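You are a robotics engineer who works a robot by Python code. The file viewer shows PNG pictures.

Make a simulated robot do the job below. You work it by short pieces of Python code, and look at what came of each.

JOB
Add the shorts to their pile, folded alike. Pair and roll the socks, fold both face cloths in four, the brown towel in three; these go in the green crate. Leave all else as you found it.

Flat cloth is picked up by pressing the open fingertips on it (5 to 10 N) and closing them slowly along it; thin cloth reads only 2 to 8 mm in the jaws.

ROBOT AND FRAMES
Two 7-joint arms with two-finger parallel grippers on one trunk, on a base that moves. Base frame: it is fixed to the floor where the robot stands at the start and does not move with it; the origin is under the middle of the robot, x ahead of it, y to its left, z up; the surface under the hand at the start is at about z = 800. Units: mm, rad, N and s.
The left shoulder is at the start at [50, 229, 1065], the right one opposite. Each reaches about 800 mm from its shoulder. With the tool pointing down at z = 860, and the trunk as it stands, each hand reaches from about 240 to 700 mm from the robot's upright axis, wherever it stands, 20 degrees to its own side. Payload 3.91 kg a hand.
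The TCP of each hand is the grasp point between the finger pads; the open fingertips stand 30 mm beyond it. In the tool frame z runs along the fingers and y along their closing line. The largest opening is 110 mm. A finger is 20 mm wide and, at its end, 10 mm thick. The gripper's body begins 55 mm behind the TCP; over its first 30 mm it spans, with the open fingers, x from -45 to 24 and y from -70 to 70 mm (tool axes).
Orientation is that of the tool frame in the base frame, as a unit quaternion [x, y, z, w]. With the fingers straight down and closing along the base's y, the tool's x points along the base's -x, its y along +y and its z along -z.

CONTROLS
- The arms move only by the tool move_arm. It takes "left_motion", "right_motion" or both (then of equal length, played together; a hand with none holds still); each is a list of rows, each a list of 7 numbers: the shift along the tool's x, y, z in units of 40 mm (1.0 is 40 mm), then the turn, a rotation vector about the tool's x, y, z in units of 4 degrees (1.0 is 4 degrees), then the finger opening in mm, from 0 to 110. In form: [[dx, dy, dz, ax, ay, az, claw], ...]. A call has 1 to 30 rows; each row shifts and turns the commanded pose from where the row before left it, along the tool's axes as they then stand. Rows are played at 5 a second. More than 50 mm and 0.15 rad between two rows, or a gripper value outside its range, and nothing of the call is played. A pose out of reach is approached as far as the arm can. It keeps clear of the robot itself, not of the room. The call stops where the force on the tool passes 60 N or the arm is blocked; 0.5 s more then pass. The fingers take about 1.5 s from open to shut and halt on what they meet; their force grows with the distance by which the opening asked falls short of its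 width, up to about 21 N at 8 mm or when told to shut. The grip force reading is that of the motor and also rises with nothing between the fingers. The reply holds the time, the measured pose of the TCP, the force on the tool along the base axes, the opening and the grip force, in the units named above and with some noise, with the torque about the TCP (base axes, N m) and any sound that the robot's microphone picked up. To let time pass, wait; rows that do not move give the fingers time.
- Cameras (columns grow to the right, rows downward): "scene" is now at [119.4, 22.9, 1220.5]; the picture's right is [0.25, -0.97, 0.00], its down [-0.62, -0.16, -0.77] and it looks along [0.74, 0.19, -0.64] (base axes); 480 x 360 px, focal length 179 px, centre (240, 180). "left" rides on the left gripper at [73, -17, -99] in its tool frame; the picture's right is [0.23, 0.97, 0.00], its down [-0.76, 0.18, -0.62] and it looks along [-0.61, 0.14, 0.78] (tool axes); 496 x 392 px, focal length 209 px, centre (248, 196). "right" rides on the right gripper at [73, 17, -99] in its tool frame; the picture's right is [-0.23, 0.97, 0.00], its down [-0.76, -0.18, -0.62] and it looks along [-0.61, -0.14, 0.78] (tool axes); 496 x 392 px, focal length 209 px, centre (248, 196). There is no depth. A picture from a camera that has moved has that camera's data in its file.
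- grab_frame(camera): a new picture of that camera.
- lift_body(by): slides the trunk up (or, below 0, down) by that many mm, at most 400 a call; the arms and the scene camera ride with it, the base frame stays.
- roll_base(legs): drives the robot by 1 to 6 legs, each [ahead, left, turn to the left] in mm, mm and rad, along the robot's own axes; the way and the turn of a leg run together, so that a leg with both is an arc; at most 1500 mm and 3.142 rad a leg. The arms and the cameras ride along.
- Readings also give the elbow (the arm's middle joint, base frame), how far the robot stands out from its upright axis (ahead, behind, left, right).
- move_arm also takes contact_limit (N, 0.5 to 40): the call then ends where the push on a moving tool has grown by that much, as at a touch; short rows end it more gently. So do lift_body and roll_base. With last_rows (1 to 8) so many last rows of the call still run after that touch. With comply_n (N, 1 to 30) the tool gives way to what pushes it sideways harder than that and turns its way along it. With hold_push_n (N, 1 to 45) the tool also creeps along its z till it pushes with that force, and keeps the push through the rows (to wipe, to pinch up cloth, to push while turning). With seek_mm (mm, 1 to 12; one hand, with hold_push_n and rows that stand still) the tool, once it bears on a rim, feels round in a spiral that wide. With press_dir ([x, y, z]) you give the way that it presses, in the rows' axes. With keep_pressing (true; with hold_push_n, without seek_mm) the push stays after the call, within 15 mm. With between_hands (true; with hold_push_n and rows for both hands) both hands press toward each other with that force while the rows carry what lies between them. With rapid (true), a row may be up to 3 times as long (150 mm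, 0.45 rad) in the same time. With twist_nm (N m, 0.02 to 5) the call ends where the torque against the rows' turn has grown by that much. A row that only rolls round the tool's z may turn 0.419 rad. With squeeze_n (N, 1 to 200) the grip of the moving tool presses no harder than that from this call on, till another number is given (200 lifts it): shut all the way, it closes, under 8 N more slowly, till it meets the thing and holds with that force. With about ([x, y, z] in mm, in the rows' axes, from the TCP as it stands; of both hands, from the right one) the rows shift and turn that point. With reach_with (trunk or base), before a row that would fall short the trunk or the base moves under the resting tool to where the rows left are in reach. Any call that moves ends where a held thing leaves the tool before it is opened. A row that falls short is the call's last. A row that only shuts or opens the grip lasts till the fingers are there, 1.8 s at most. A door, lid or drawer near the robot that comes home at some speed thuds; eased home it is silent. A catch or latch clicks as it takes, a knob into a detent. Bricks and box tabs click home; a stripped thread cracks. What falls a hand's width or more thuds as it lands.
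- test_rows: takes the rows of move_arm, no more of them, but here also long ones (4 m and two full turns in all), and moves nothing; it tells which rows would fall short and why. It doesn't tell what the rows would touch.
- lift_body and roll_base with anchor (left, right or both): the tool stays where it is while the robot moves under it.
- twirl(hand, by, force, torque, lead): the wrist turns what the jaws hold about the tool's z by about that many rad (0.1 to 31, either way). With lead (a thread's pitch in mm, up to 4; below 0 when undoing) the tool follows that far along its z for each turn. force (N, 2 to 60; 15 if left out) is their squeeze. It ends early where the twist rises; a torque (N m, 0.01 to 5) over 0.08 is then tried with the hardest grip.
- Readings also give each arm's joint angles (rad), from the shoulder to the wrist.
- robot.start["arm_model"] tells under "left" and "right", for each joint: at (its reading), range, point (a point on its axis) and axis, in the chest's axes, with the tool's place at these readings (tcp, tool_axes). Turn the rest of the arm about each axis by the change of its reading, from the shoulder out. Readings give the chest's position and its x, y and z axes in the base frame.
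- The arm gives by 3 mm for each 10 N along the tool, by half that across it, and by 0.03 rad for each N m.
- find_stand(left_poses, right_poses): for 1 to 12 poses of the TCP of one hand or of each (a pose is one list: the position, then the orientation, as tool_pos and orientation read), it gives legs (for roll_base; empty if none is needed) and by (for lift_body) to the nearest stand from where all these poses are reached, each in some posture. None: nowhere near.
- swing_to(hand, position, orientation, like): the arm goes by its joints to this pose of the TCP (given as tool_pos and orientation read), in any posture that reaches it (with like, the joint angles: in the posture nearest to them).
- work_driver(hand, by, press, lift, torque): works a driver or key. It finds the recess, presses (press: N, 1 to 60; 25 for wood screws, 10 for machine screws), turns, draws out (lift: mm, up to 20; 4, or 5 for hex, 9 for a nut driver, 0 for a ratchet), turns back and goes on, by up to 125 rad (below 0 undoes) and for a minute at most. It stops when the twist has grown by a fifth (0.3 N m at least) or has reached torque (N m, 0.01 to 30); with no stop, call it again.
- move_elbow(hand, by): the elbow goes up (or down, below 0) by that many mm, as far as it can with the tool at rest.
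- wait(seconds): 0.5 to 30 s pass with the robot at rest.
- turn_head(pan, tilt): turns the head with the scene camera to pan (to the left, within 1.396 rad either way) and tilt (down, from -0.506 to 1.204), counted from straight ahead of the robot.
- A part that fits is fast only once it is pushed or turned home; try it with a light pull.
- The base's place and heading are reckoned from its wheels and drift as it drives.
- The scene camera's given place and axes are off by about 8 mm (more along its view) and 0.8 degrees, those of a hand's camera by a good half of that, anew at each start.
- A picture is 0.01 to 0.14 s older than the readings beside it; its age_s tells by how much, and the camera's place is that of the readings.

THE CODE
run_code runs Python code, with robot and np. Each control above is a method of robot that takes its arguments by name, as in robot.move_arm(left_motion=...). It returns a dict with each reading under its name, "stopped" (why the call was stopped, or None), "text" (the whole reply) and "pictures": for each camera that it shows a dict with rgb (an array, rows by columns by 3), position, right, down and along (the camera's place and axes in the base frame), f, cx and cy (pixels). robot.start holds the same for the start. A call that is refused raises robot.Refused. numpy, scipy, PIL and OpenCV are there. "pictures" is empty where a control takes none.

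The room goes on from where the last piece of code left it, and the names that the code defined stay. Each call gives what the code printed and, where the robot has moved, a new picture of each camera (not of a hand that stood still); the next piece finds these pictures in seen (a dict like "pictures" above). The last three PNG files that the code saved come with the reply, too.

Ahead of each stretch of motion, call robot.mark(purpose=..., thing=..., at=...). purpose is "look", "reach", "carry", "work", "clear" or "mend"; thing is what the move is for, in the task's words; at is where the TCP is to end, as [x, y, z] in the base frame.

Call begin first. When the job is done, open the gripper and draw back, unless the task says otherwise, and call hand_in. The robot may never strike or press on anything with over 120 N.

Request:
begin()

```text
The code runs in /workdir/runs/start0.
t: 0.0
left_tool_pos: [509.3, 319.4, 991.8]
left_orientation: [-0.003, 1.0, 0.002, -0.001]
left_contact_force: [0.0, 0.0, 0.0]
left_wrist_torque: [0.0, 0.0, 0.0]
left_opening: 110.0
left_grasp_force: 0.0
left_joint angles: [1.967, 0.89, -1.792, 1.454, 1.803, -1.691, 0.557]
left_elbow: [246.1, 456.8, 1142.0]
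right_tool_pos: [496.4, -101.7, 968.4]
right_orientation: [0.0, 1.0, -0.002, -0.003]
right_contact_force: [0.0, 0.0, 0.0]
right_wrist_torque: [0.0, 0.0, 0.0]
right_opening: 110.0
right_grasp_force: 0.1
right_joint angles: [1.772, 0.459, -1.562, 1.494, -1.395, 1.688, -2.098]
right_elbow: [331.1, -348.8, 1122.1]
trunk travel left (down, up): [-285.0, 218.0]
robot x, y, heading: [0.5, -2.6, 0.002]
stands out: [560.0, 300.0, 520.0, 410.0]
chest position: [-0.2, 0.1, 1064.8]
chest axes: [[1.0, 0.0, 0.0], [0.0, 1.0, 0.0], [0.0, 0.0, 1.0]]
head pan, tilt: [0.25, 0.7]
at 0 s; pictures: scene, right, left
```

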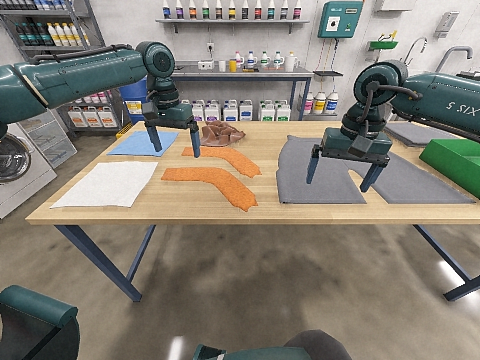

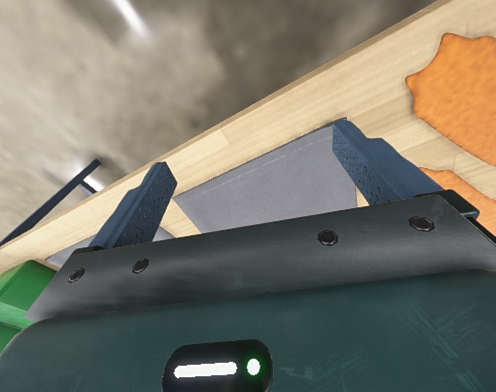

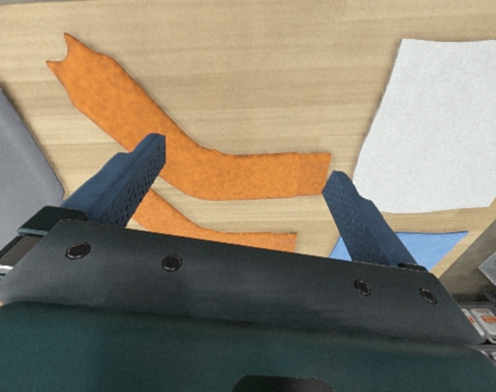

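```python
from PIL import Image
import cv2, json
print(robot.start.keys())
for k,v in robot.start['pictures'].items():
    print(k,{a:b for a,b in v.items() if a!='rgb'})
def save(p,name,scale=3,crop=None):
    im=p['rgb'] if isinstance(p,dict) else p
    im=np.asarray(im).astype(np.uint8)
    if crop: im=im[crop[1]:crop[3],crop[0]:crop[2]]
    im=cv2.resize(im,None,fx=scale,fy=scale,interpolation=cv2.INTER_CUBIC)
    Image.fromarray(im).save(name)
save(robot.start['pictures']['scene'],'s.png',3)
print(robot.start['arm_model'])
```

```text
dict_keys(['stopped', 'text', 't', 'left_tool_pos', 'left_orientation', 'left_contact_force', 'left_wrist_torque', 'left_opening', 'left_grasp_force', 'left_joint angles', 'left_elbow', 'right_tool_pos', 'right_orientation', 'right_contact_force', 'right_wrist_torque', 'right_opening', 'right_grasp_force', 'right_joint angles', 'right_elbow', 'trunk travel left (down, up)', 'robot x, y, heading', 'stands out', 'chest position', 'chest axes', 'head pan, tilt', 'pictures', 'arm_model'])
scene {'position': array([ 119.4,   22.9, 1220.5]), 'right': array([ 0.2466, -0.9691,  0.    ]), 'down': array([-0.6241, -0.1588, -0.765 ]), 'along': array([ 0.7414,  0.1887, -0.644 ]), 'f': 179.3, 'cx': 240.0, 'cy': 180.0, 'age_s': 0.055}
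right {'position': array([ 422.8,  -84.4, 1066.4]), 'right': array([ 0.2276,  0.9738, -0.0027]), 'down': array([ 0.7655, -0.1772,  0.6185]), 'along': array([ 0.6018, -0.1428, -0.7858]), 'f': 208.7, 'cx': 248.0, 'cy': 196.0, 'age_s': 0.03}
left {'position': array([ 436.6,  301.5, 1091.2]), 'right': array([-0.2326,  0.9726,  0.0059]), 'down': array([0.7616, 0.1783, 0.6231]), 'along': array([ 0.605 ,  0.1493, -0.7821]), 'f': 208.7, 'cx': 248.0, 'cy': 196.0, 'age_s': 0.046}
{'left': {'at': [1.96716, 0.88925, -1.79245, 1.45316, 1.80327, -1.6921, 0.55624], 'range': [[-1.15192, 2.96706], [-0.40143, 2.56563], [-2.56563, 2.56563], [0.03491, 2.51327], [-2.86234, 2.86234], [-2.00713, 2.00713], [-3.00197, 3.00197]], 'point': [[50.0, 164.6, 0.0], [50.0, 229.0, 0.0], [104.0, 301.2, 22.6], [245.8, 457.5, 77.2], [336.8, 424.5, 93.1], [509.5, 318.6, 117.1], [509.4, 318.8, 62.1]], 'axis': [[0.0, -1.0, 0.0], [-0.3861, 0.0, 0.9225], [-0.5811, -0.7766, -0.2432], [0.2191, 0.1385, -0.9658], [-0.8465, 0.5192, -0.1176], [-0.5226, -0.8526, -0.0022], [0.0017, -0.0036, 1.0]], 'slides': [False, False, False, False, False, False, False], 'tcp': [509.2, 319.3, -72.9], 'tool_axes': [[-1.0, -0.0064, 0.0017], [-0.0064, 1.0, 0.0036], [-0.0017, 0.0036, -1.0]]}, 'right': {'at': [1.77099, 0.45955, -1.56259, 1.49348, -1.39452, 1.68686, -2.09771], 'range': [[-1.15192, 2.96706], [-0.40143, 2.56563], [-2.56563, 2.56563], [0.03491, 2.51327], [-2.86234, 2.86234], [-2.00713, 2.00713], [-3.00197, 3.00197]], 'point': [[50.0, -164.6, 0.0], [50.0, -229.0, 0.0], [131.7, -270.3, 16.6], [330.9, -348.6, 57.2], [395.8, -276.3, 71.1], [497.7, -101.0, 93.5], [497.3, -101.2, 38.5]], 'axis': [[0.0, -1.0, 0.0], [0.1988, 0.0, -0.98], [0.8783, -0.4436, 0.1782], [-0.2024, -0.0073, 0.9793], [0.4997, 0.8592, 0.1097], [-0.8647, 0.5023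, 0.0041], [-0.0067, -0.0034, -1.0]], 'slides': [False, False, False, False, False, False, False], 'tcp': [496.4, -101.7, -96.5], 'tool_axes': [[-1.0, -0.0006, 0.0067], [-0.0006, 1.0, -0.0034], [-0.0067, -0.0034, -1.0]]}}
at 0 s; pictures: s.png
```

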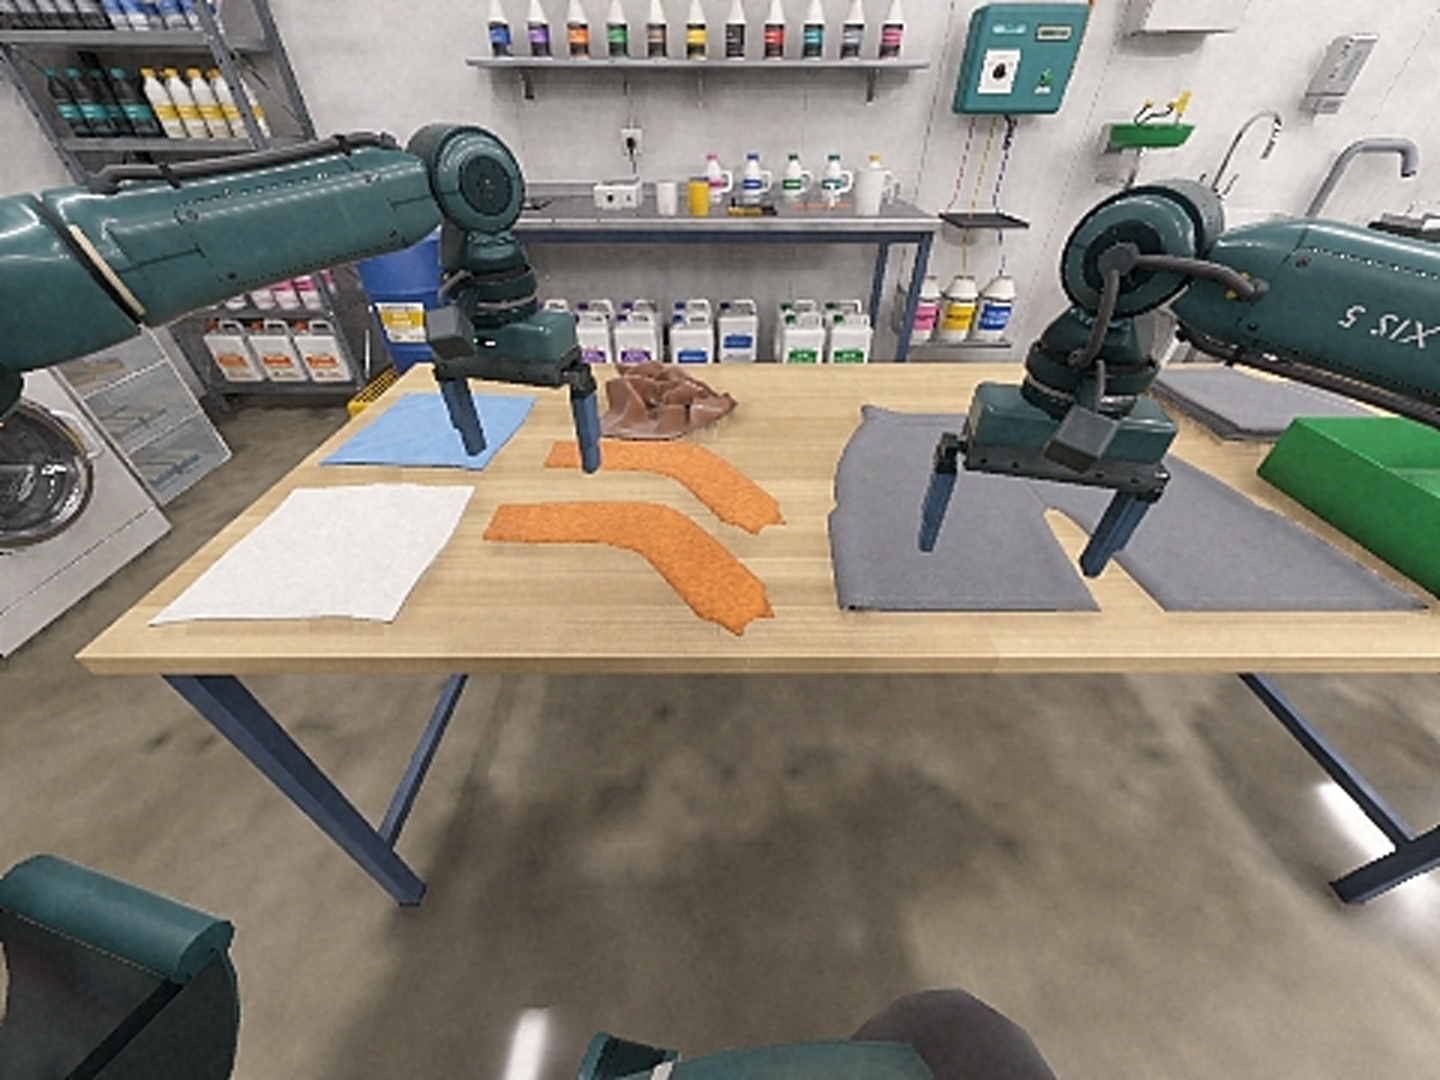

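```python
TH=0.25
def rot2(a): return np.array([[np.cos(a),-np.sin(a)],[np.sin(a),np.cos(a)]])
def proj(p,P):
    P=np.asarray(P,float); d=P-p['position']
    z=d@p['along']
    return np.stack([p['cx']+p['f']*(d@p['right'])/z, p['cy']+p['f']*(d@p['down'])/z],-1), z
def unproj(p,u,v,z=800):
    d=p['along']+p['right']*(u-p['cx'])/p['f']+p['down']*(v-p['cy'])/p['f']
    t=(z-p['position'][2])/d[2]
    return p['position']+t*d
def ortho(p,xr,yr,z=800,s=1.0,name=None,grid=50,th=0.0):
    # image: up=+x, left=+y ; frame rotated by th
    xs=np.arange(xr[1],xr[0],-1/s); ys=np.arange(yr[1],yr[0],-1/s)
    X,Y=np.meshgrid(xs,ys,indexing='ij')
    c,sn=np.cos(th),np.sin(th)
    P=np.stack([c*X-sn*Y,sn*X+c*Y,np.full_like(X,z)],-1)
    uv,zz=proj(p,P)
    uv[zz<=1]=-100
    im=cv2.remap(np.asarray(p['rgb']).astype(np.uint8),uv[...,0].astype(np.float32)-0.5,uv[...,1].astype(np.float32)-0.5,cv2.INTER_CUBIC)
    if grid:
        ov=im.copy()
        for x in np.arange(np.ceil(xr[0]/grid)*grid,xr[1],grid):
            r=int((xr[1]-x)*s); cv2.line(ov,(0,r),(im.shape[1],r),(255,255,255) if x%(2*grid) else (255,255,0),1)
        for y in np.arange(np.ceil(yr[0]/grid)*grid,yr[1],grid):
            cc=int((yr[1]-y)*s); cv2.line(ov,(cc,0),(cc,im.shape[0]),(255,255,255) if y%(2*grid) else (255,255,0),1)
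        im=cv2.addWeighted(ov,0.3,im,0.7,0)
        for x in np.arange(np.ceil(xr[0]/grid)*grid,xr[1],grid):
            if x%(2*grid)==0 or s>2: cv2.putText(im,str(int(x)),(2,int((xr[1]-x)*s)-2),0,0.45,(255,0,0),1)
        for y in np.arange(np.ceil(yr[0]/grid)*grid,yr[1],grid):
            if y%(2*grid)==0 or s>2: cv2.putText(im,str(int(y)),(int((yr[1]-y)*s)+2,12),0,0.45,(255,0,0),1)
    if name: Image.fromarray(im).save(name)
    return im
p0=robot.start['pictures']['scene']
ortho(p0,(300,1300),(-900,800),s=0.9,name='o0.png',th=TH)
robot.mark(purpose='look',thing='the pile of shorts and the green crate',at=[496,-102,968])
r=robot.turn_head(pan=-0.45,tilt=0.6)
print(r['text'])
p1=robot.grab_frame(camera='scene')['pictures']['scene']
save(p1,'s.png',3)
ortho(p1,(300,1300),(-1200,500),s=0.9,name='o1.png',th=TH)
```

```text
t: 1.5
left_tool_pos: [509.3, 319.4, 991.8]
left_orientation: [-0.003, 1.0, 0.002, -0.001]
left_contact_force: [0.1, -0.1, 0.0]
left_wrist_torque: [0.01, 0.02, 0.0]
left_opening: 110.0
left_grasp_force: 0.1
left_joint angles: [1.967, 0.89, -1.792, 1.454, 1.803, -1.691, 0.557]
left_elbow: [246.1, 456.8, 1142.0]
right_tool_pos: [496.4, -101.7, 968.4]
right_orientation: [0.0, 1.0, -0.002, -0.003]
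right_contact_force: [-0.1, 0.0, -0.1]
right_wrist_torque: [0.0, -0.02, 0.0]
right_opening: 110.0
right_grasp_force: 0.0
right_joint angles: [1.772, 0.459, -1.562, 1.494, -1.395, 1.688, -2.098]
right_elbow: [331.1, -348.8, 1122.1]
trunk travel left (down, up): [-285.0, 218.0]
robot x, y, heading: [0.5, -2.6, 0.002]
stands out: [560.0, 300.0, 520.0, 410.0]
chest position: [-0.2, 0.1, 1064.8]
chest axes: [[1.0, 0.0, 0.0], [0.0, 1.0, 0.0], [0.0, 0.0, 1.0]]
head pan, tilt: [-0.452, 0.6]
at 1 s; pictures: scene, o0.png, s.png, o1.png
```

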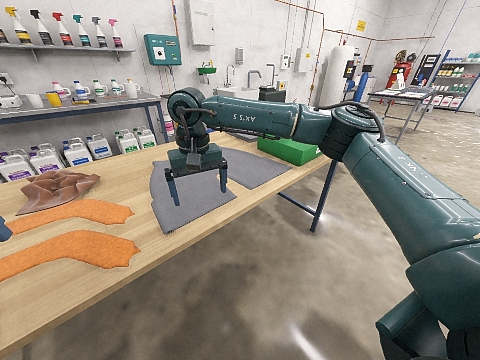

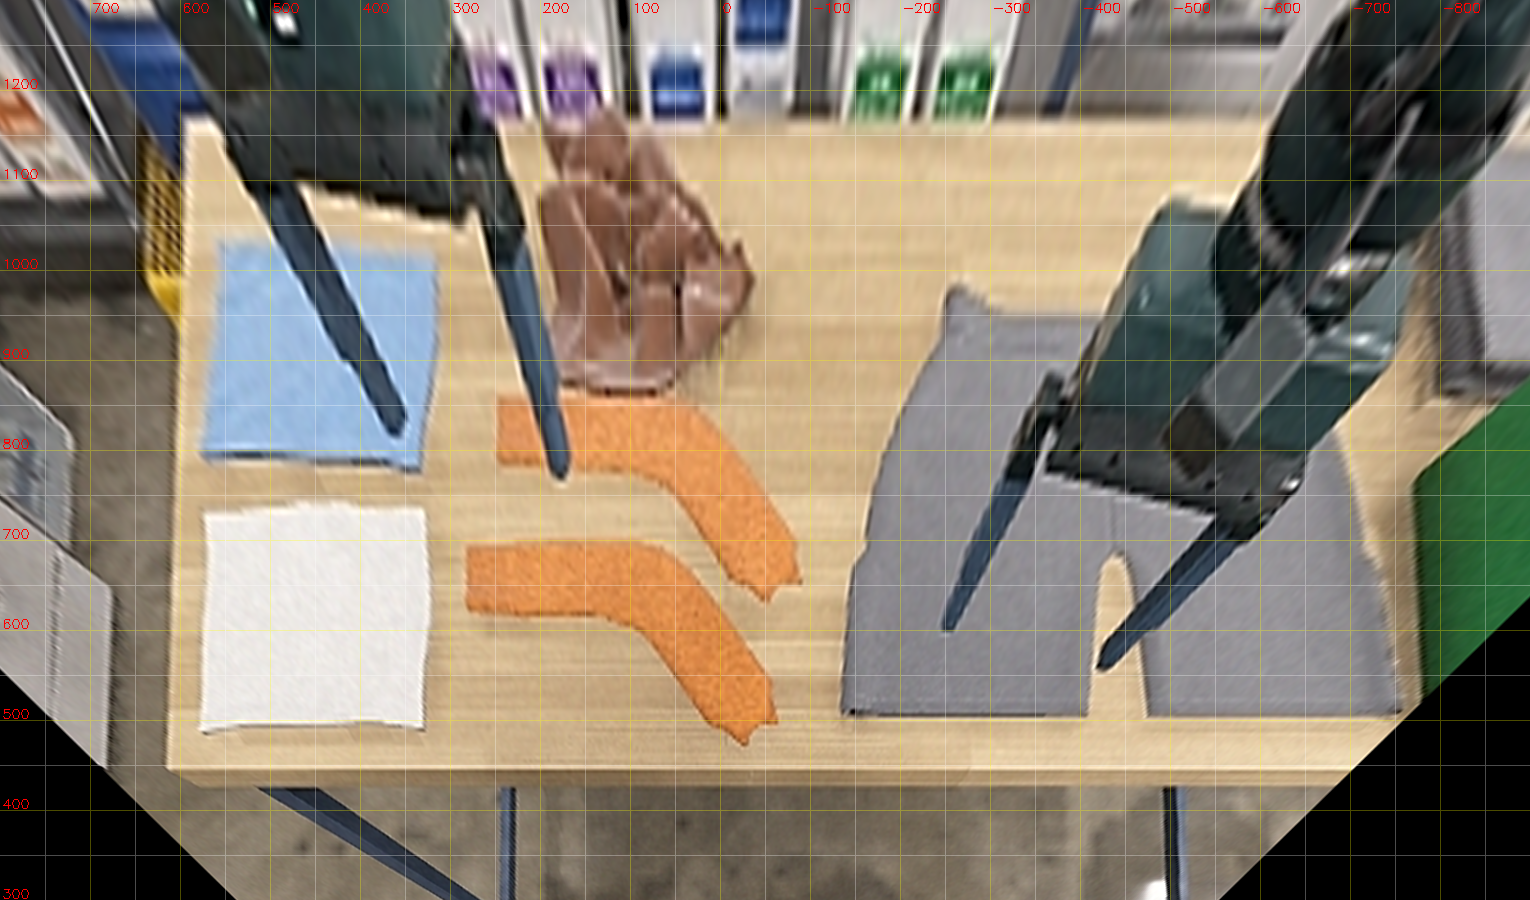

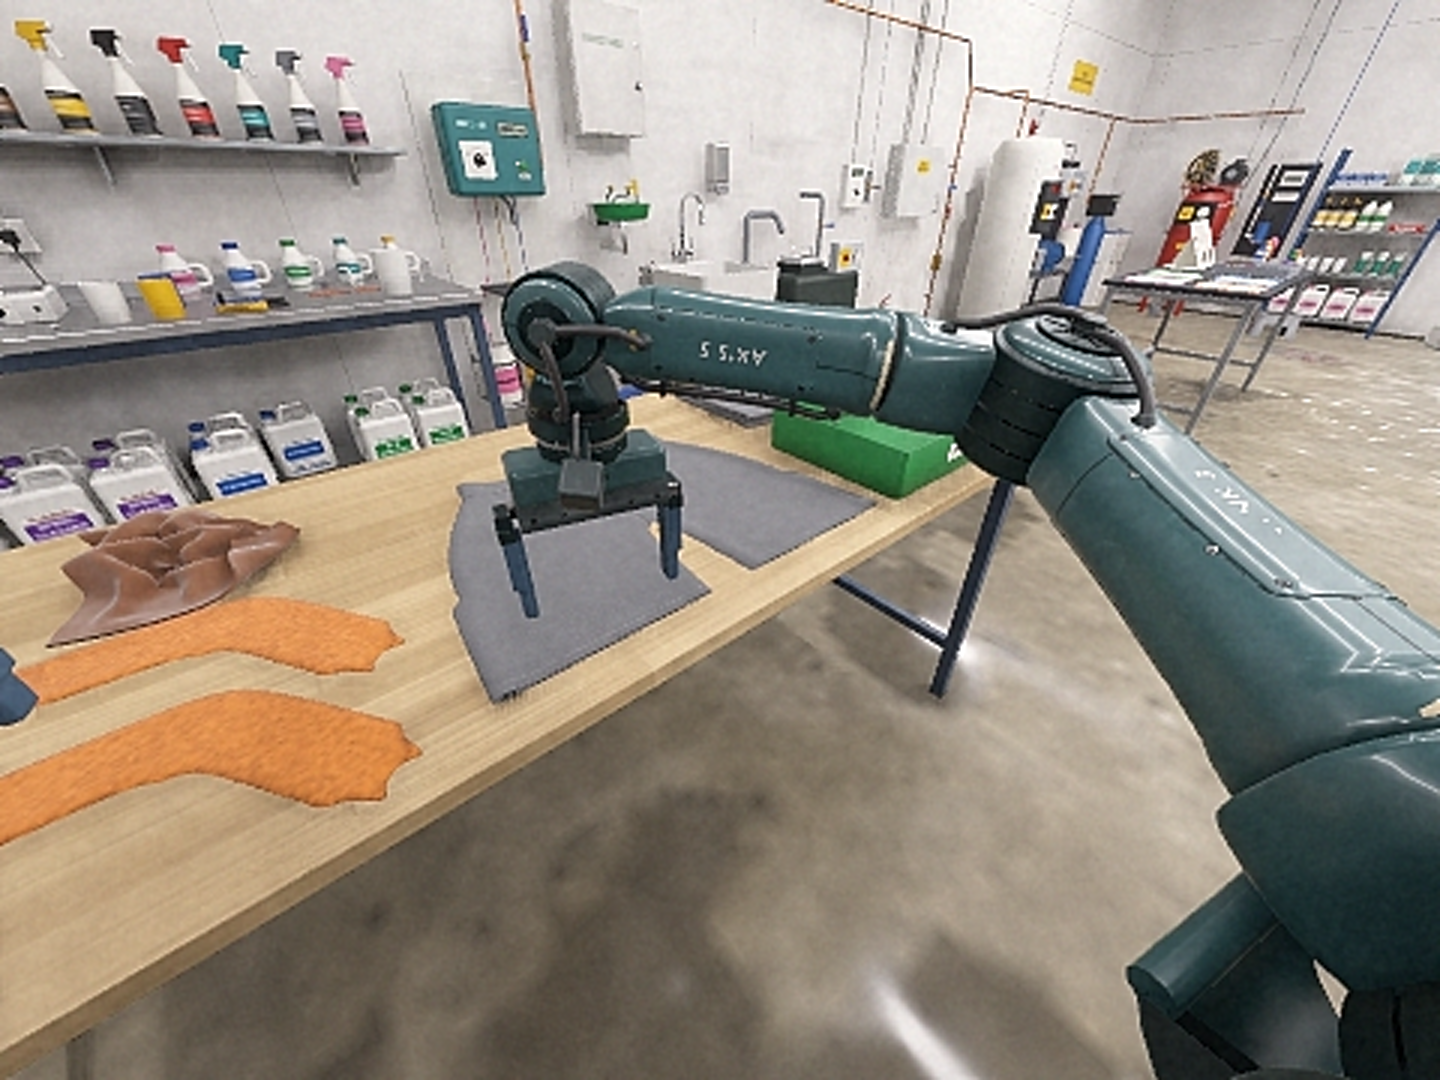

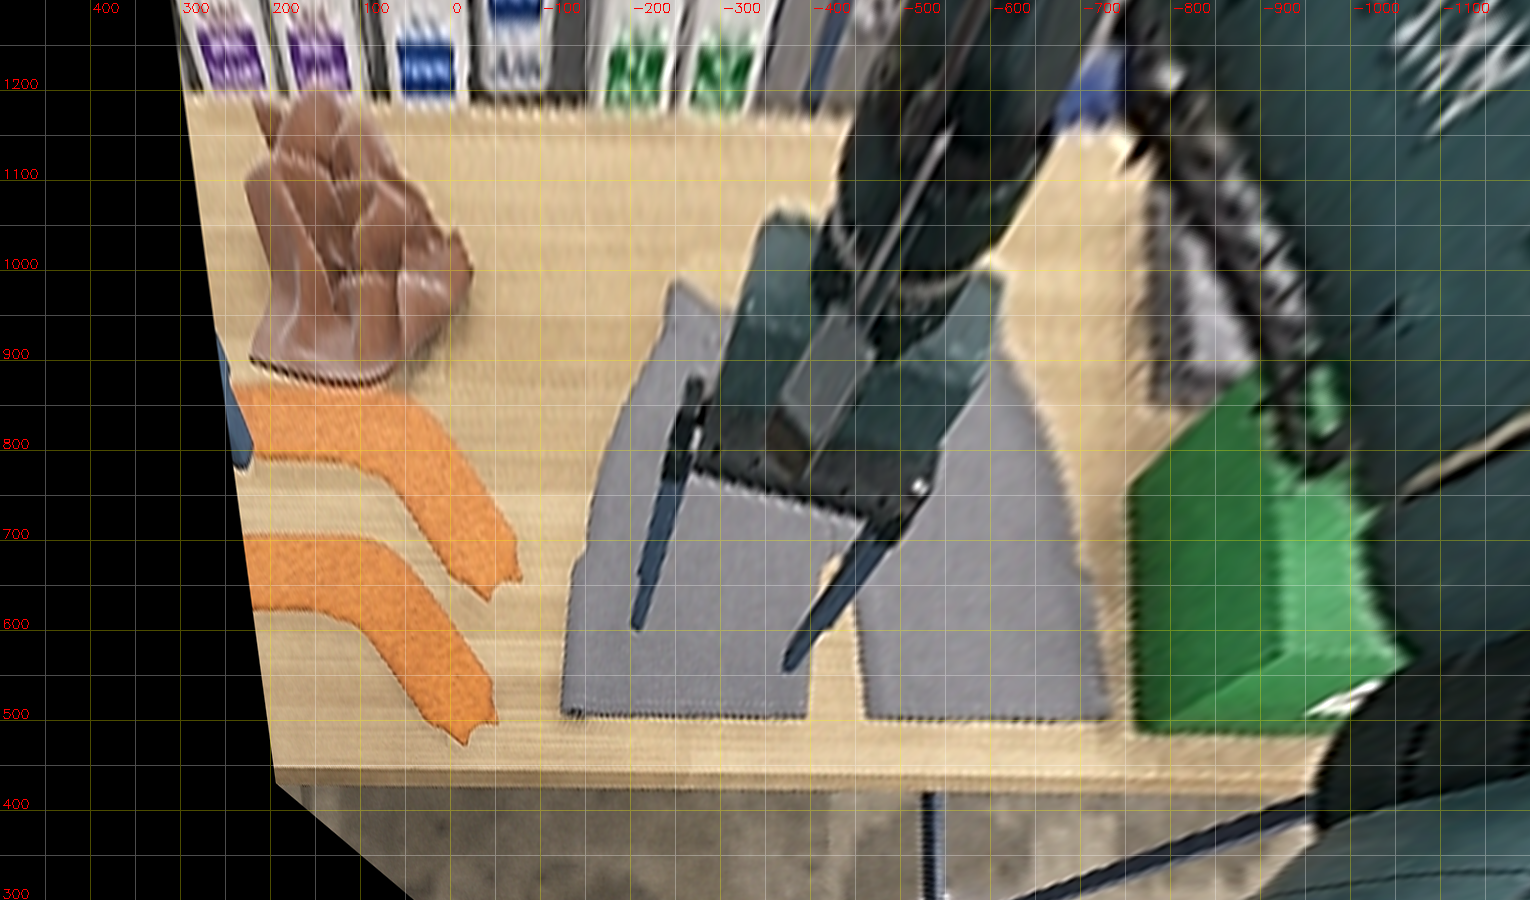

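```python
from scipy.spatial.transform import Rotation as Rot, Slerp
def T2B(u,v,z=None):
    xy=rot2(TH)@np.array([u,v],float)
    return xy if z is None else np.array([xy[0],xy[1],z])
def B2T(p):
    p=np.asarray(p,float); uv=rot2(-TH)@p[:2]
    return np.r_[uv,p[2:]]
R0=Rot.from_quat([0,1,0,0])
def ori(yaw=0,pitch=0,roll=0):
    # degrees, table frame. yaw about z; pitch>0: fingers point forward(+u); roll>0: fingers point left(+v)
    return Rot.from_euler('z',TH)*Rot.from_euler('y',-pitch,degrees=True)*Rot.from_euler('x',roll,degrees=True)*Rot.from_euler('z',yaw,degrees=True)*R0
def pose(u,v,z,R): return list(map(float,T2B(u,v,z)))+list(map(float,R.as_quat()))
for name,kw in [('waist',dict(left_poses=[pose(940,-300,830,ori())],right_poses=[pose(940,-560,830,ori())])),
                ('waist+hem',dict(left_poses=[pose(940,-300,830,ori()),pose(520,-300,830,ori())],right_poses=[pose(940,-560,830,ori()),pose(520,-560,830,ori())])),
                ('pile',dict(right_poses=[pose(1000,-920,880,ori())])),
                ('pile2',dict(right_poses=[pose(900,-920,880,ori(pitch=45))])),
                ('towel',dict(left_poses=[pose(1050,100,850,ori())])),
               ]:
    try:
        r=robot.find_stand(**kw); print(name,r)
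    except Exception as e: print(name,e)
```

```text
waist {'stopped': None, 'text': 'legs: [[450.0, -375.0, 0.0], [0.0, 0.0, 0.262]]\nby: 0.0', 'legs': [[450.0, -375.0, 0.0], [0.0, 0.0, 0.262]], 'by': 0.0, 'pictures': {}}
waist+hem {'stopped': None, 'text': 'legs: None\nby: None', 'legs': None, 'by': None, 'pictures': {}}
pile {'stopped': None, 'text': 'legs: [[450.0, -675.0, 0.0], [0.0, 0.0, 1.047]]\nby: 0.0', 'legs': [[450.0, -675.0, 0.0], [0.0, 0.0, 1.047]], 'by': 0.0, 'pictures': {}}
pile2 {'stopped': None, 'text': 'legs: [[450.0, -375.0, 0.0], [0.0, 0.0, 0.262]]\nby: 0.0', 'legs': [[450.0, -375.0, 0.0], [0.0, 0.0, 0.262]], 'by': 0.0, 'pictures': {}}
towel {'stopped': None, 'text': 'legs: [[225.0, 150.0, 0.0], [0.0, 0.0, -1.047]]\nby: 0.0', 'legs': [[225.0, 150.0, 0.0], [0.0, 0.0, -1.047]], 'by': 0.0, 'pictures': {}}
at 1 s; pictures: scene
```

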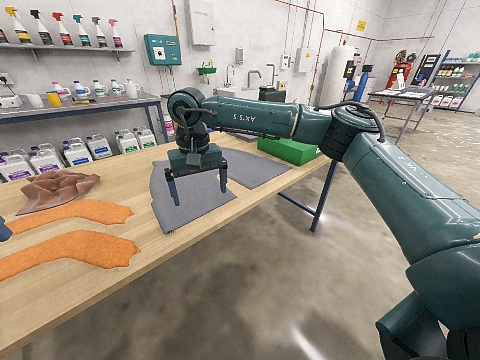

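```python
robot.mark(purpose='look',thing='room between the robot and the table',at=[496,-102,968])
r=robot.turn_head(pan=0.0,tilt=1.2)
p2=robot.grab_frame(camera='scene')['pictures']['scene']
print({a:b for a,b in p2.items() if a!='rgb'})
save(p2,'s.png',3)
```

```text
{'position': array([ 8.9200e+01, -1.0000e-01,  1.1816e+03]), 'right': array([-0.0013, -1.    ,  0.    ]), 'down': array([-0.9315,  0.0012, -0.3639]), 'along': array([ 3.639e-01, -5.000e-04, -9.315e-01]), 'f': 179.3, 'cx': 240.0, 'cy': 180.0, 'age_s': 0.054}
at 3 s; pictures: scene, s.png
```

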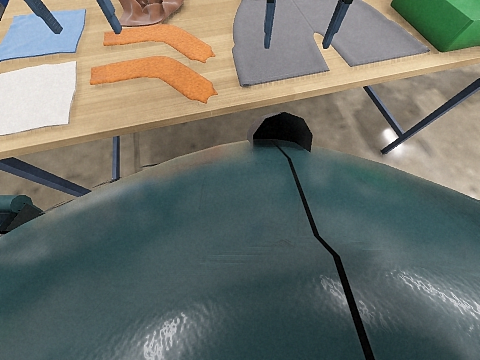

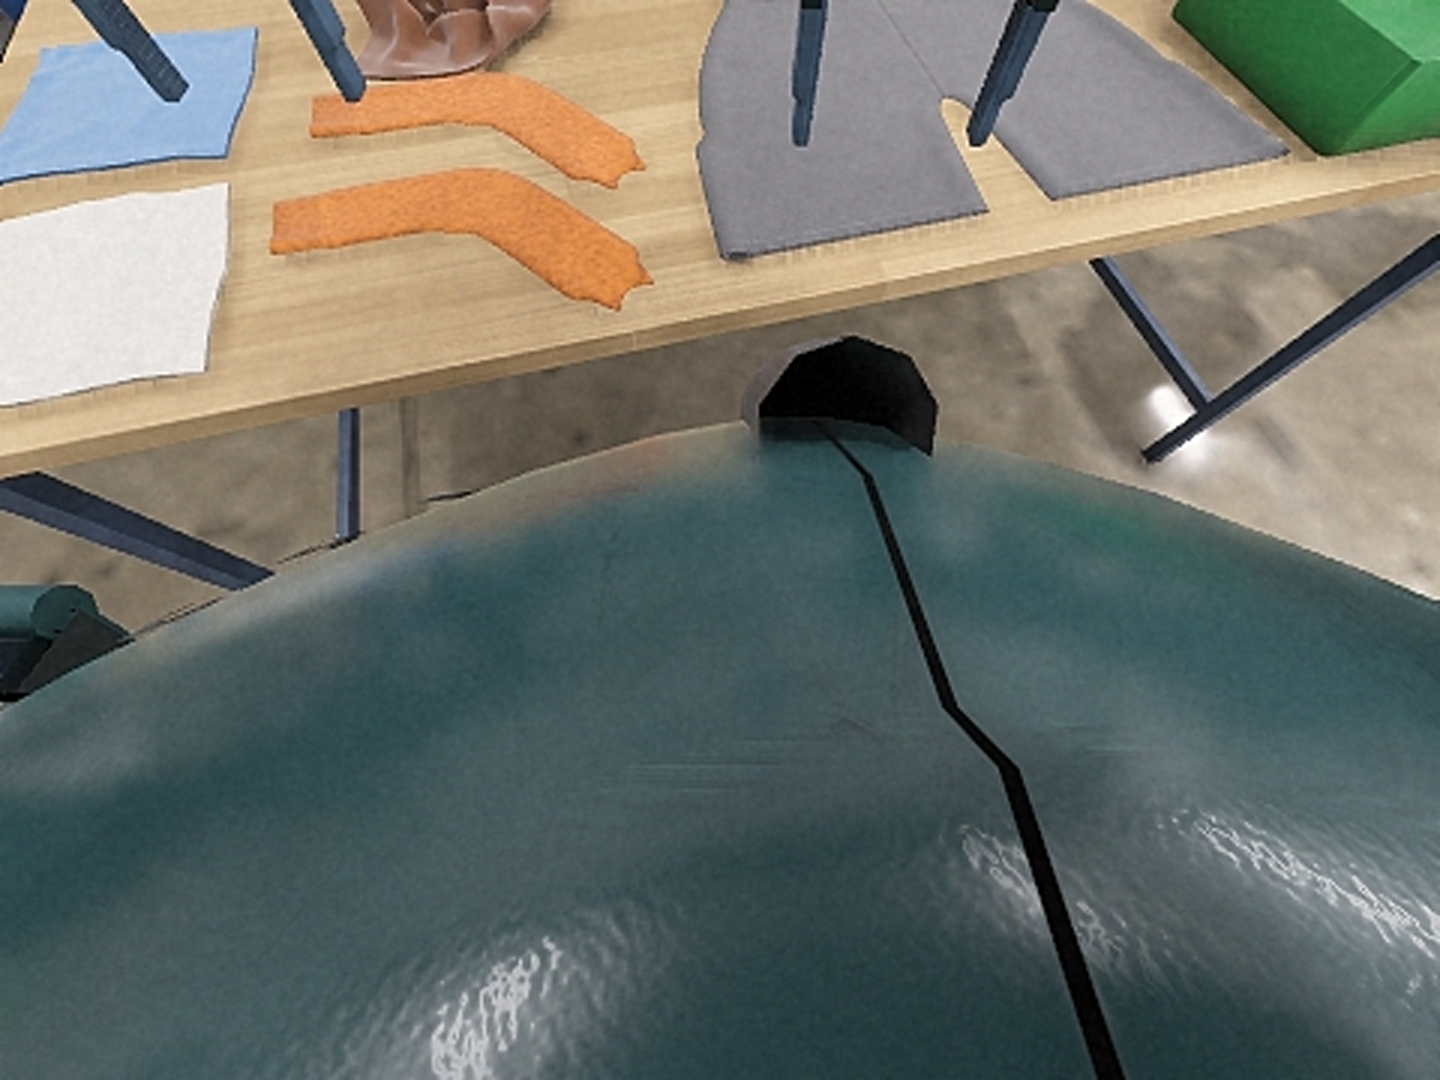

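```python
def fs(name,**kw):
    r=robot.find_stand(**kw)
    if r['legs'] is None: print(name,None); return
    x=np.zeros(2);h=0
    for a,l,t in r['legs']:
        x=x+rot2(h)@np.array([a,l]);h+=t
    print(name,r['legs'],r['by'],'-> table',B2T(x).round(),round(np.degrees(h-TH)))
for u in [800,850,900,950,1000,1050,1100,1200,1300]:
    fs(u,left_poses=[pose(u,-100,830,ori())],right_poses=[pose(u,-560,830,ori())])
```

```text
800 [[375.0, -75.0, 0.0], [0.0, 0.0, 0.262]] 0.0 -> table [ 345. -165.] 1
850 [[375.0, -75.0, 0.0], [0.0, 0.0, 0.262]] 0.0 -> table [ 345. -165.] 1
900 [[375.0, -75.0, 0.0], [0.0, 0.0, 0.262]] 0.0 -> table [ 345. -165.] 1
950 [[450.0, -375.0, 0.0], [0.0, 0.0, 0.262]] 0.0 -> table [ 343. -475.] 1
1000 None
1050 None
1100 None
1200 None
1300 None
at 3 s; pictures: scene
```

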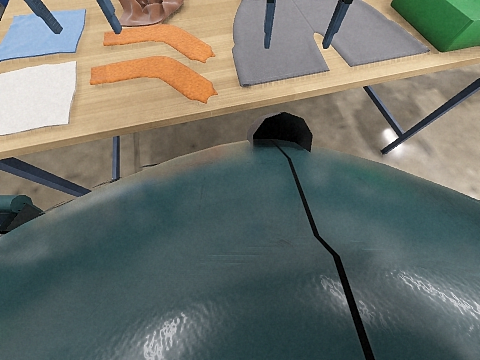

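```python
from scipy.optimize import least_squares
AM=robot.start['arm_model']
def fk(hand,q,full=False):
    m=AM[hand]; R=np.eye(3); t=np.zeros(3); pts=[]
    for i in range(7):
        p=np.array(m['point'][i]); a=np.array(m['axis'][i]); a=a/np.linalg.norm(a)
        pts.append(R@p+t)
        d=q[i]-m['at'][i]
        K=np.array([[0,-a[2],a[1]],[a[2],0,-a[0]],[-a[1],a[0],0]])
        Ri=np.eye(3)+np.sin(d)*K+(1-np.cos(d))*K@K
        t=R@(p-Ri@p)+t; R=R@Ri
    P=R@np.array(m['tcp'])+t; A=R@np.array(m['tool_axes']).T
    return (P,A,pts) if full else (P,A)
def ik(hand,P,A,q0=None,w=0.3):
    m=AM[hand]; q0=np.array(m['at'] if q0 is None else q0); lo,hi=np.array(m['range']).T
    lo=lo+0.03;hi=hi-0.03
    def f(q):
        p,a=fk(hand,q); return np.r_[p-P,200*Rot.from_matrix(a@A.T).as_rotvec(),w*(q-q0)]
    s=least_squares(f,np.clip(q0,lo+1e-3,hi-1e-3),bounds=(lo,hi),max_nfev=60)
    return s.x,np.linalg.norm(s.fun[:6])
def oriR(yaw=0,pitch=0,roll=0): return Rot.from_euler('z',-TH)*ori(yaw,pitch,roll)
for pitch in (0,20,35):
  print('pitch',pitch)
  for y in (-350,-200,0,200,400,550):
    ok=[x for x in range(140,860,20) if ik('left',np.array([x,y,830-1065.]),oriR(0,pitch).as_matrix())[1]<2]
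    print('  left y',y,(min(ok),max(ok)) if ok else None)
```

```text
pitch 0
  left y -350 None
  left y -200 (280, 380)
  left y 0 (140, 600)
  left y 200 (280, 660)
  left y 400 (220, 620)
  left y 550 (140, 560)
pitch 20
  left y -350 None
  left y -200 (340, 440)
  left y 0 (140, 680)
  left y 200 (340, 720)
  left y 400 (280, 700)
  left y 550 (140, 620)
pitch 35
  left y -350 None
  left y -200 (380, 480)
  left y 0 (160, 720)
  left y 200 (380, 760)
  left y 400 (300, 740)
  left y 550 (140, 660)
at 3 s; pictures: none, as the robot has not moved
```

```python
S=dict(r) if 'left_tool_pos' in r else None
def upd(r):
    global S
    if 'left_tool_pos' in r: S=r
    return r
S=robot.grab_frame(camera='scene')
print(S.keys())
S=robot.turn_head(pan=-0.2,tilt=0.7)
def cur(h): return np.array(S[h+'_tool_pos'],float),Rot.from_quat(S[h+'_orientation'])
def base_T():
    x,y,h=S['robot x, y, heading']; return np.r_[B2T([x,y]),np.degrees(h-TH)]
def status():
    print('t',S['t'],'stopped',S.get('stopped'),'base',base_T().round(1),'chest z',S['chest position'][2])
    for h in ('left','right'):
        p,R=cur(h); Rt=(Rot.from_euler('z',-TH)*R*R0.inv())
        e=Rt.as_euler('YXZ',degrees=True)
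        print(' ',h,B2T(p).round(1),'yaw,pitch,roll',np.round([e[2],-e[0],e[1]],1),'open',S[h+'_opening'],'grip',S[h+'_grasp_force'],'F',B2T(S[h+'_contact_force']).round(1),'q',np.round(S[h+'_joint angles'],2))
def leg_to(u,v,hd):
    x,y,h=S['robot x, y, heading']; d=rot2(-h)@(T2B(u,v)-np.array([x,y])); t=np.radians(hd)+TH-h
    if abs(t)>1e-3:
        V=np.array([[np.sin(t)/t,-(1-np.cos(t))/t],[(1-np.cos(t))/t,np.sin(t)/t]]); d=np.linalg.solve(V,d)
    return [float(d[0]),float(d[1]),float(t)]
def drive(u,v,hd,**kw):
    r=upd(robot.roll_base(legs=[leg_to(u,v,hd)],**kw)); status(); return r
robot.mark(purpose='reach',thing='the shorts',at=list(T2B(706,-781,968)))
r=drive(250,-560,-14.2)
print(r['text'])
```

```text
dict_keys(['stopped', 'text', 'taken', 'pictures'])
t 9.1 stopped None base [ 264.  -571.6  -14. ] chest z 1064.7
  left [ 835.1 -385.4  991.8] yaw,pitch,roll [-13.6  -0.1   0.3] open 110.0 grip 0.0 F [ 0.3  0.2 -0.2] q [ 1.97  0.89 -1.79  1.45  1.8  -1.69  0.56]
  right [ 720.6 -790.7  968.3] yaw,pitch,roll [-14.   -0.4  -0.1] open 110.0 grip 0.0 F [ 0.2  0.  -0.1] q [ 1.77  0.46 -1.56  1.49 -1.4   1.69 -2.1 ]
t: 9.1
left_tool_pos: [904.5, -166.8, 991.8]
left_orientation: [-0.006, 1.0, 0.002, -0.001]
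left_contact_force: [0.2, 0.3, -0.2]
left_wrist_torque: [-0.04, 0.04, 0.01]
left_opening: 110.0
left_grasp_force: 0.0
left_joint angles: [1.967, 0.888, -1.792, 1.454, 1.803, -1.693, 0.557]
left_elbow: [640.1, -29.9, 1141.9]
right_tool_pos: [893.8, -587.8, 968.3]
right_orientation: [-0.003, 1.0, -0.002, -0.003]
right_contact_force: [0.2, 0.1, -0.1]
right_wrist_torque: [-0.01, 0.04, 0.0]
right_opening: 110.0
right_grasp_force: 0.0
right_joint angles: [1.772, 0.459, -1.562, 1.494, -1.395, 1.686, -2.098]
right_elbow: [730.1, -836.1, 1122.0]
trunk travel left (down, up): [-285.0, 218.0]
robot x, y, heading: [397.2, -488.5, 0.005]
stands out: [560.0, 300.0, 520.0, 410.0]
chest position: [396.9, -489.0, 1064.7]
chest axes: [[1.0, 0.0052, -0.0002], [-0.0052, 1.0, -0.0003], [0.0002, 0.0003, 1.0]]
head pan, tilt: [-0.202, 0.702]
at 9 s; pictures: scene, right, left
```

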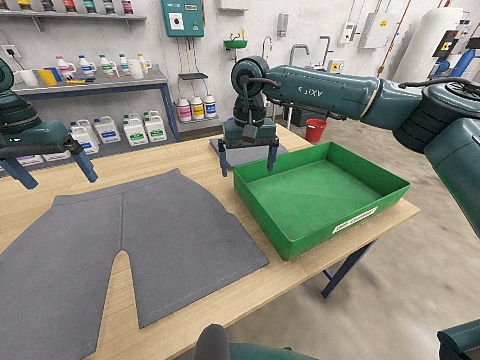

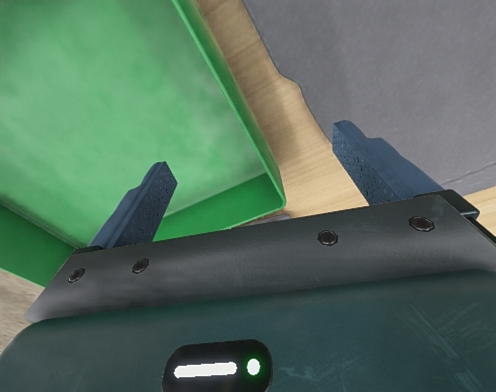

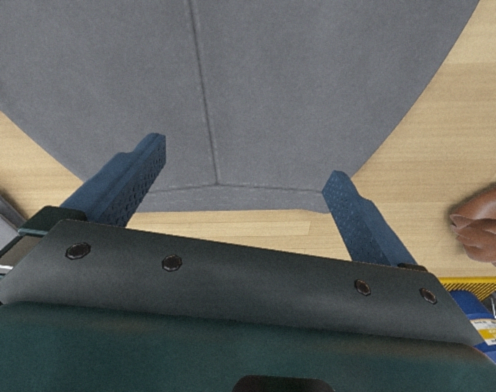

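```python
save(seen['scene'],'s.png',3)
ortho(seen['scene'],(400,1250),(-1300,0),s=1.1,name='o1.png',th=TH)
a=ortho(seen['left'],(600,1100),(-700,-100),s=1.3,th=TH)
b=ortho(seen['right'],(500,1000),(-1100,-500),s=1.3,th=TH)
Image.fromarray(np.hstack([a,b])).save('o2.png')
```

```text
at 9 s; pictures: s.png, o1.png, o2.png
```

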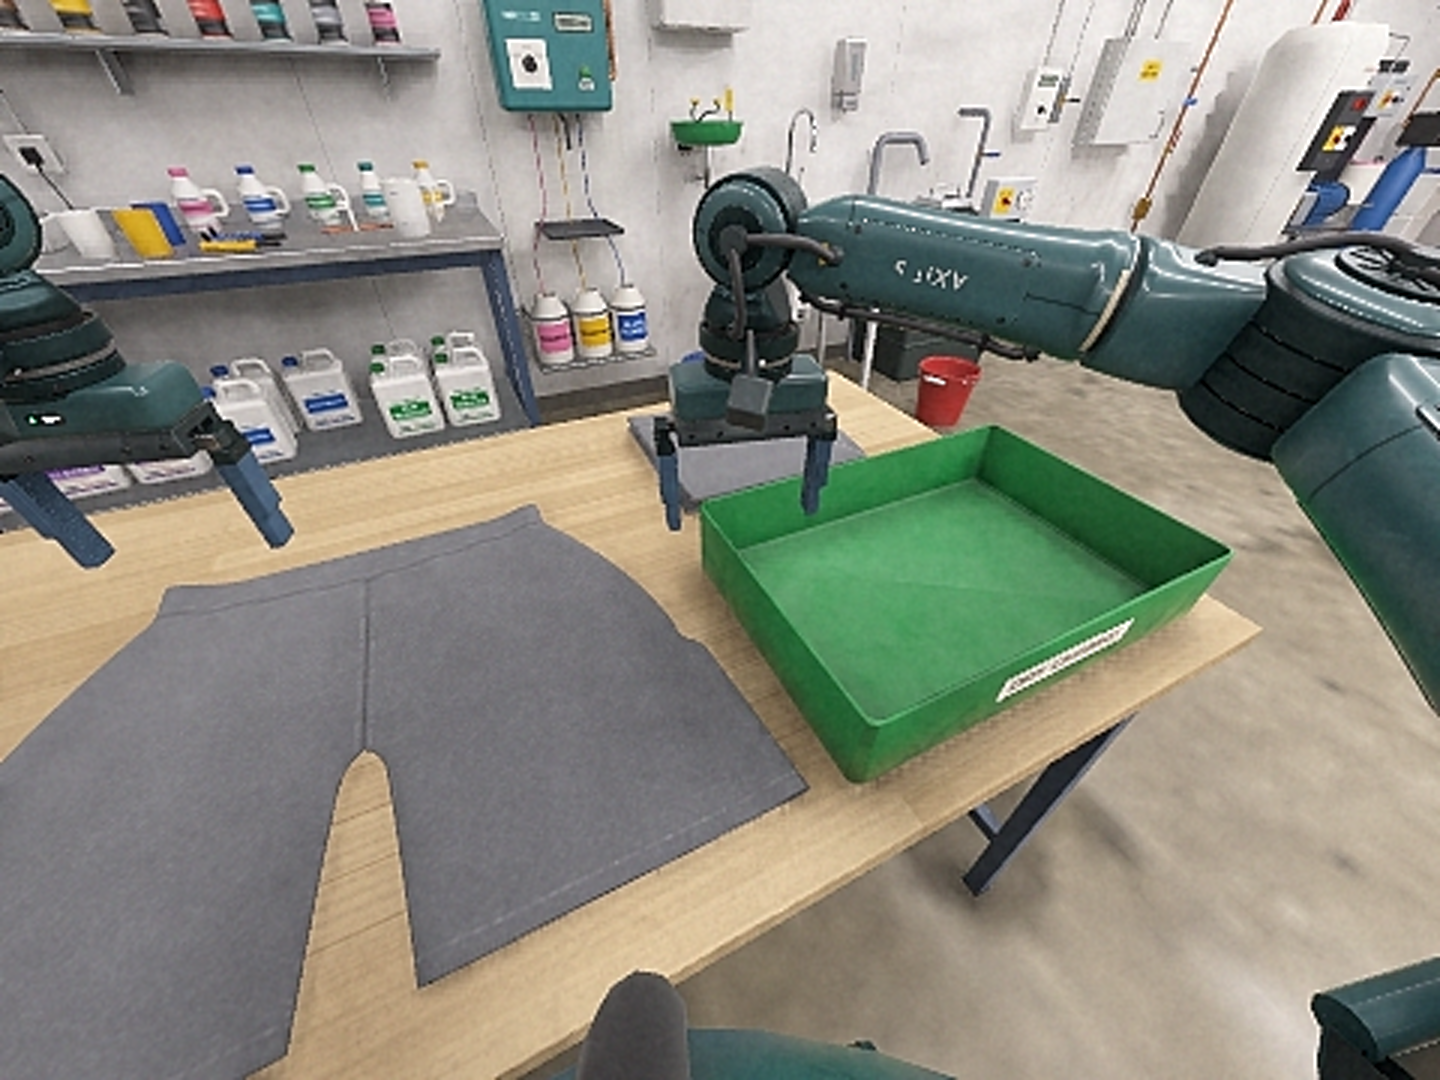

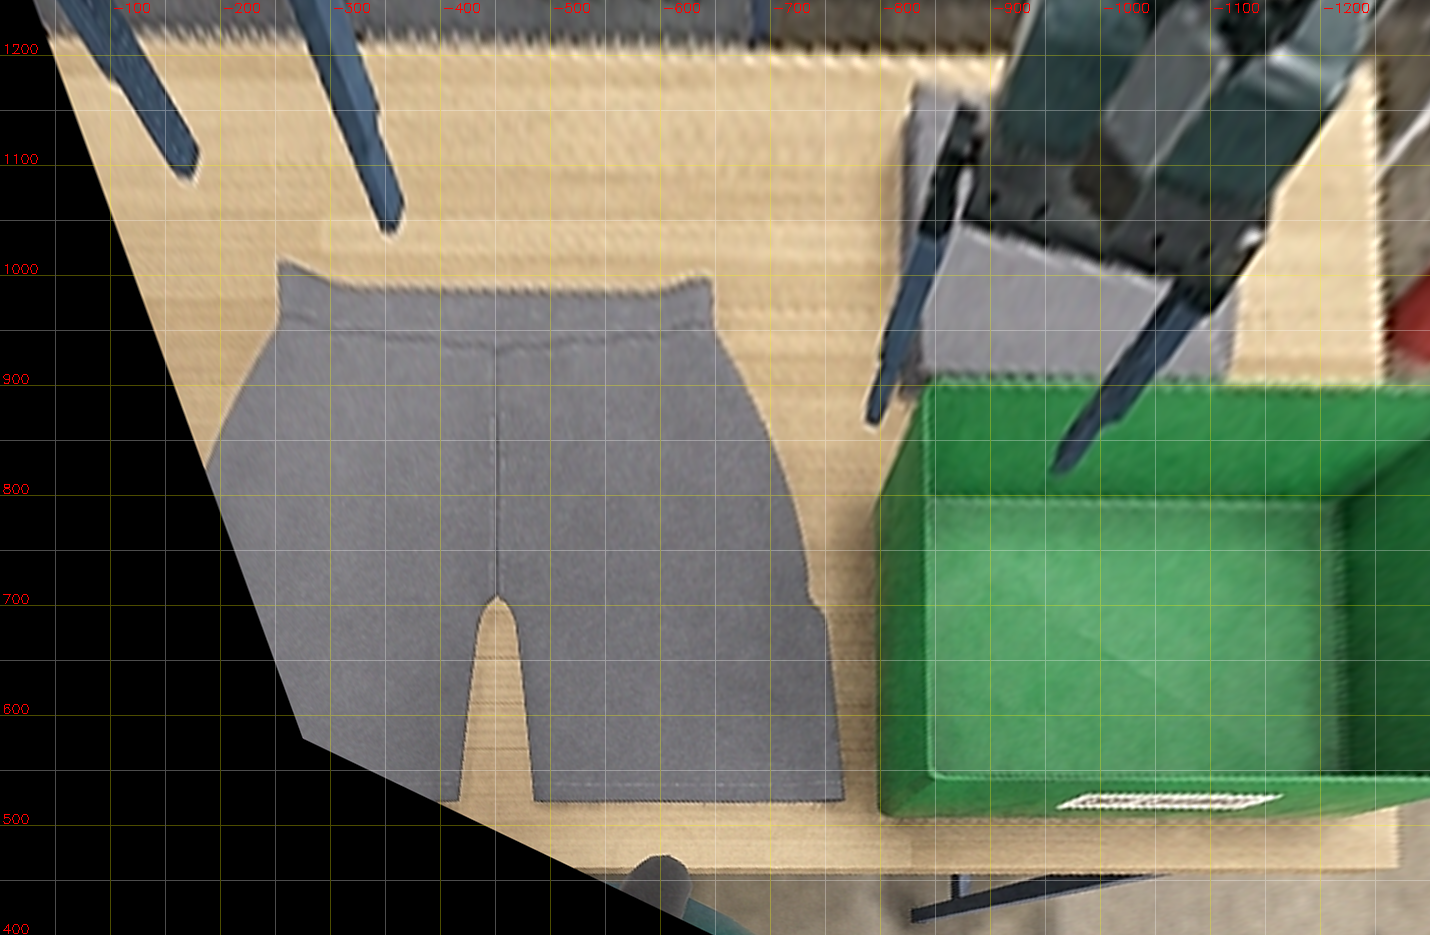

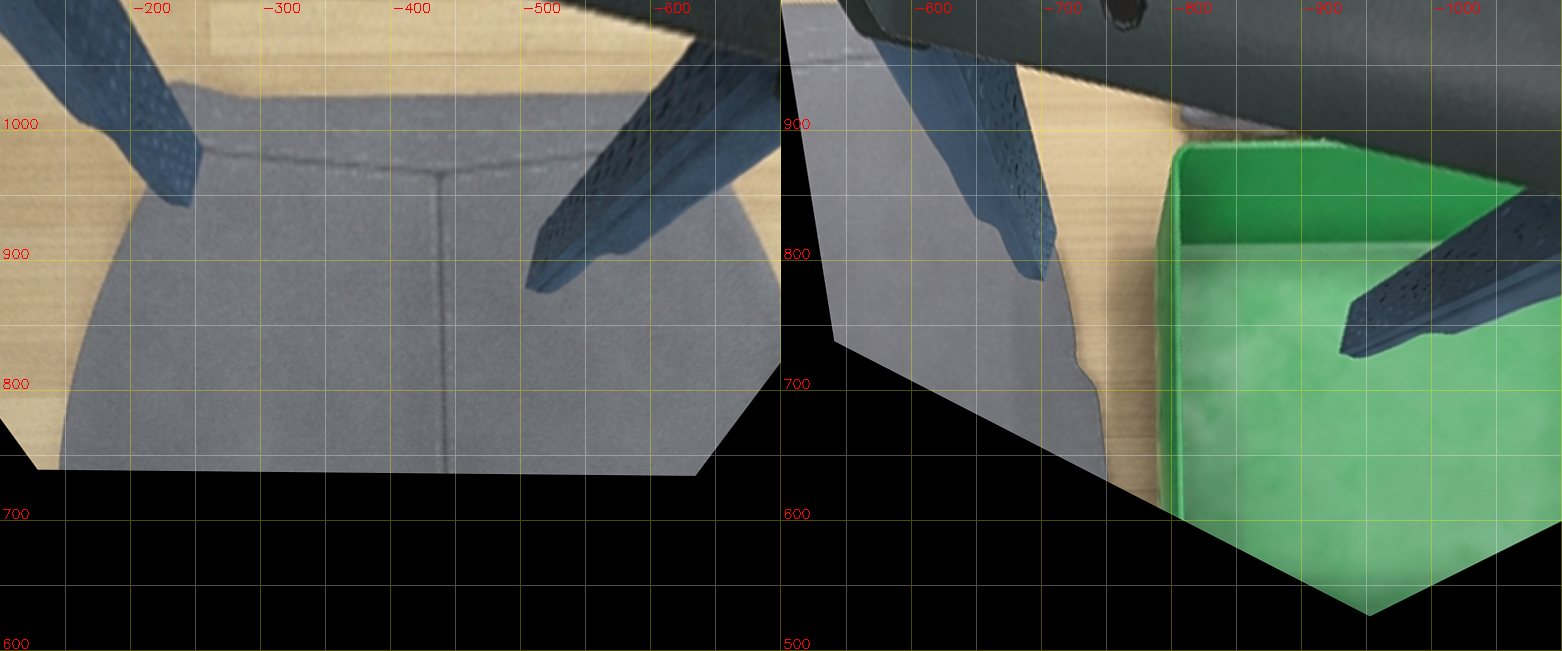

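```python
p3=dict(seen)
def ray(p,u,v):
    d=p['along']+p['right']*(u-p['cx'])/p['f']+p['down']*(v-p['cy'])/p['f']; return p['position'],d/np.linalg.norm(d)
def tri(obs):
    A=np.zeros((3,3));b=np.zeros(3)
    for p,u,v in obs:
        o,d=ray(p,u,v); M=np.eye(3)-np.outer(d,d);A+=M;b+=M@o
    X=np.linalg.solve(A,b)
    return X,[ (proj(p,X)[0]-[u,v]).round(1) for p,u,v in obs]
L0=robot.start['pictures']['left'];R0p=robot.start['pictures']['right']
for n,a,b in [('white',(393/3,621/3),(402,39)),('cuff',(484/3,541/3),(331,153)),('toe1',(740/3,636/3),(66,32)),('toe2',(774/3,615/3),(47,61)),('cuff2',(545/3,466/3),(297,233)),('blue',(320/3,464/3),(468,232))]:
    X,e=tri([(p0,*a),(L0,*b)]); print(n,B2T(X).round(),e)
X,e=tri([(p3['scene'],366/3,579/3),(p3['left'],216,185)]);print('waist mid',B2T(X).round(),e)
def zoom(p,name,crop=None,scale=3,step=20):
    im=np.asarray(p['rgb']).astype(np.uint8)
    if crop is None: crop=(0,0,im.shape[1],im.shape[0])
    im=cv2.resize(im[crop[1]:crop[3],crop[0]:crop[2]],None,fx=scale,fy=scale,interpolation=cv2.INTER_CUBIC)
    for x in range((crop[0]//step+1)*step,crop[2],step):
        X=int((x-crop[0])*scale); cv2.line(im,(X,0),(X,8),(255,0,0),1); cv2.putText(im,str(x),(X-12,20),0,0.4,(255,0,0),1)
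    for y in range((crop[1]//step+1)*step,crop[3],step):
        Y=int((y-crop[1])*scale); cv2.line(im,(0,Y),(8,Y),(255,0,0),1); cv2.putText(im,str(y),(10,Y+4),0,0.4,(255,0,0),1)
    if name: Image.fromarray(im).save(name)
    return im
save(L0,'a.png',3);save(R0p,'b.png',3);save(p3['left'],'c.png',3)
```

```text
white [511. 358. 781.] [array([-3.7, -0.6]), array([-10.8,   2.2])]
cuff [674. 321. 753.] [array([-2.8,  0.1]), array([-6.2,  1.2])]
toe1 [496. -30. 773.] [array([ 0.3, -0.3]), array([ 0.9, -0.8])]
toe2 [524. -68. 775.] [array([ 0.3, -0.4]), array([ 1. , -0.9])]
cuff2 [964. 318. 686.] [array([-0.8,  0.4]), array([-1.4,  0.9])]
blue [793. 580. 818.] [array([-3.1, -3.5]), array([-9.8, -7.2])]
waist mid [ 980. -440.  772.] [array([ 0.9, -1.8]), array([ 2.3, -3. ])]
at 9 s; pictures: a.png, b.png, c.png
```

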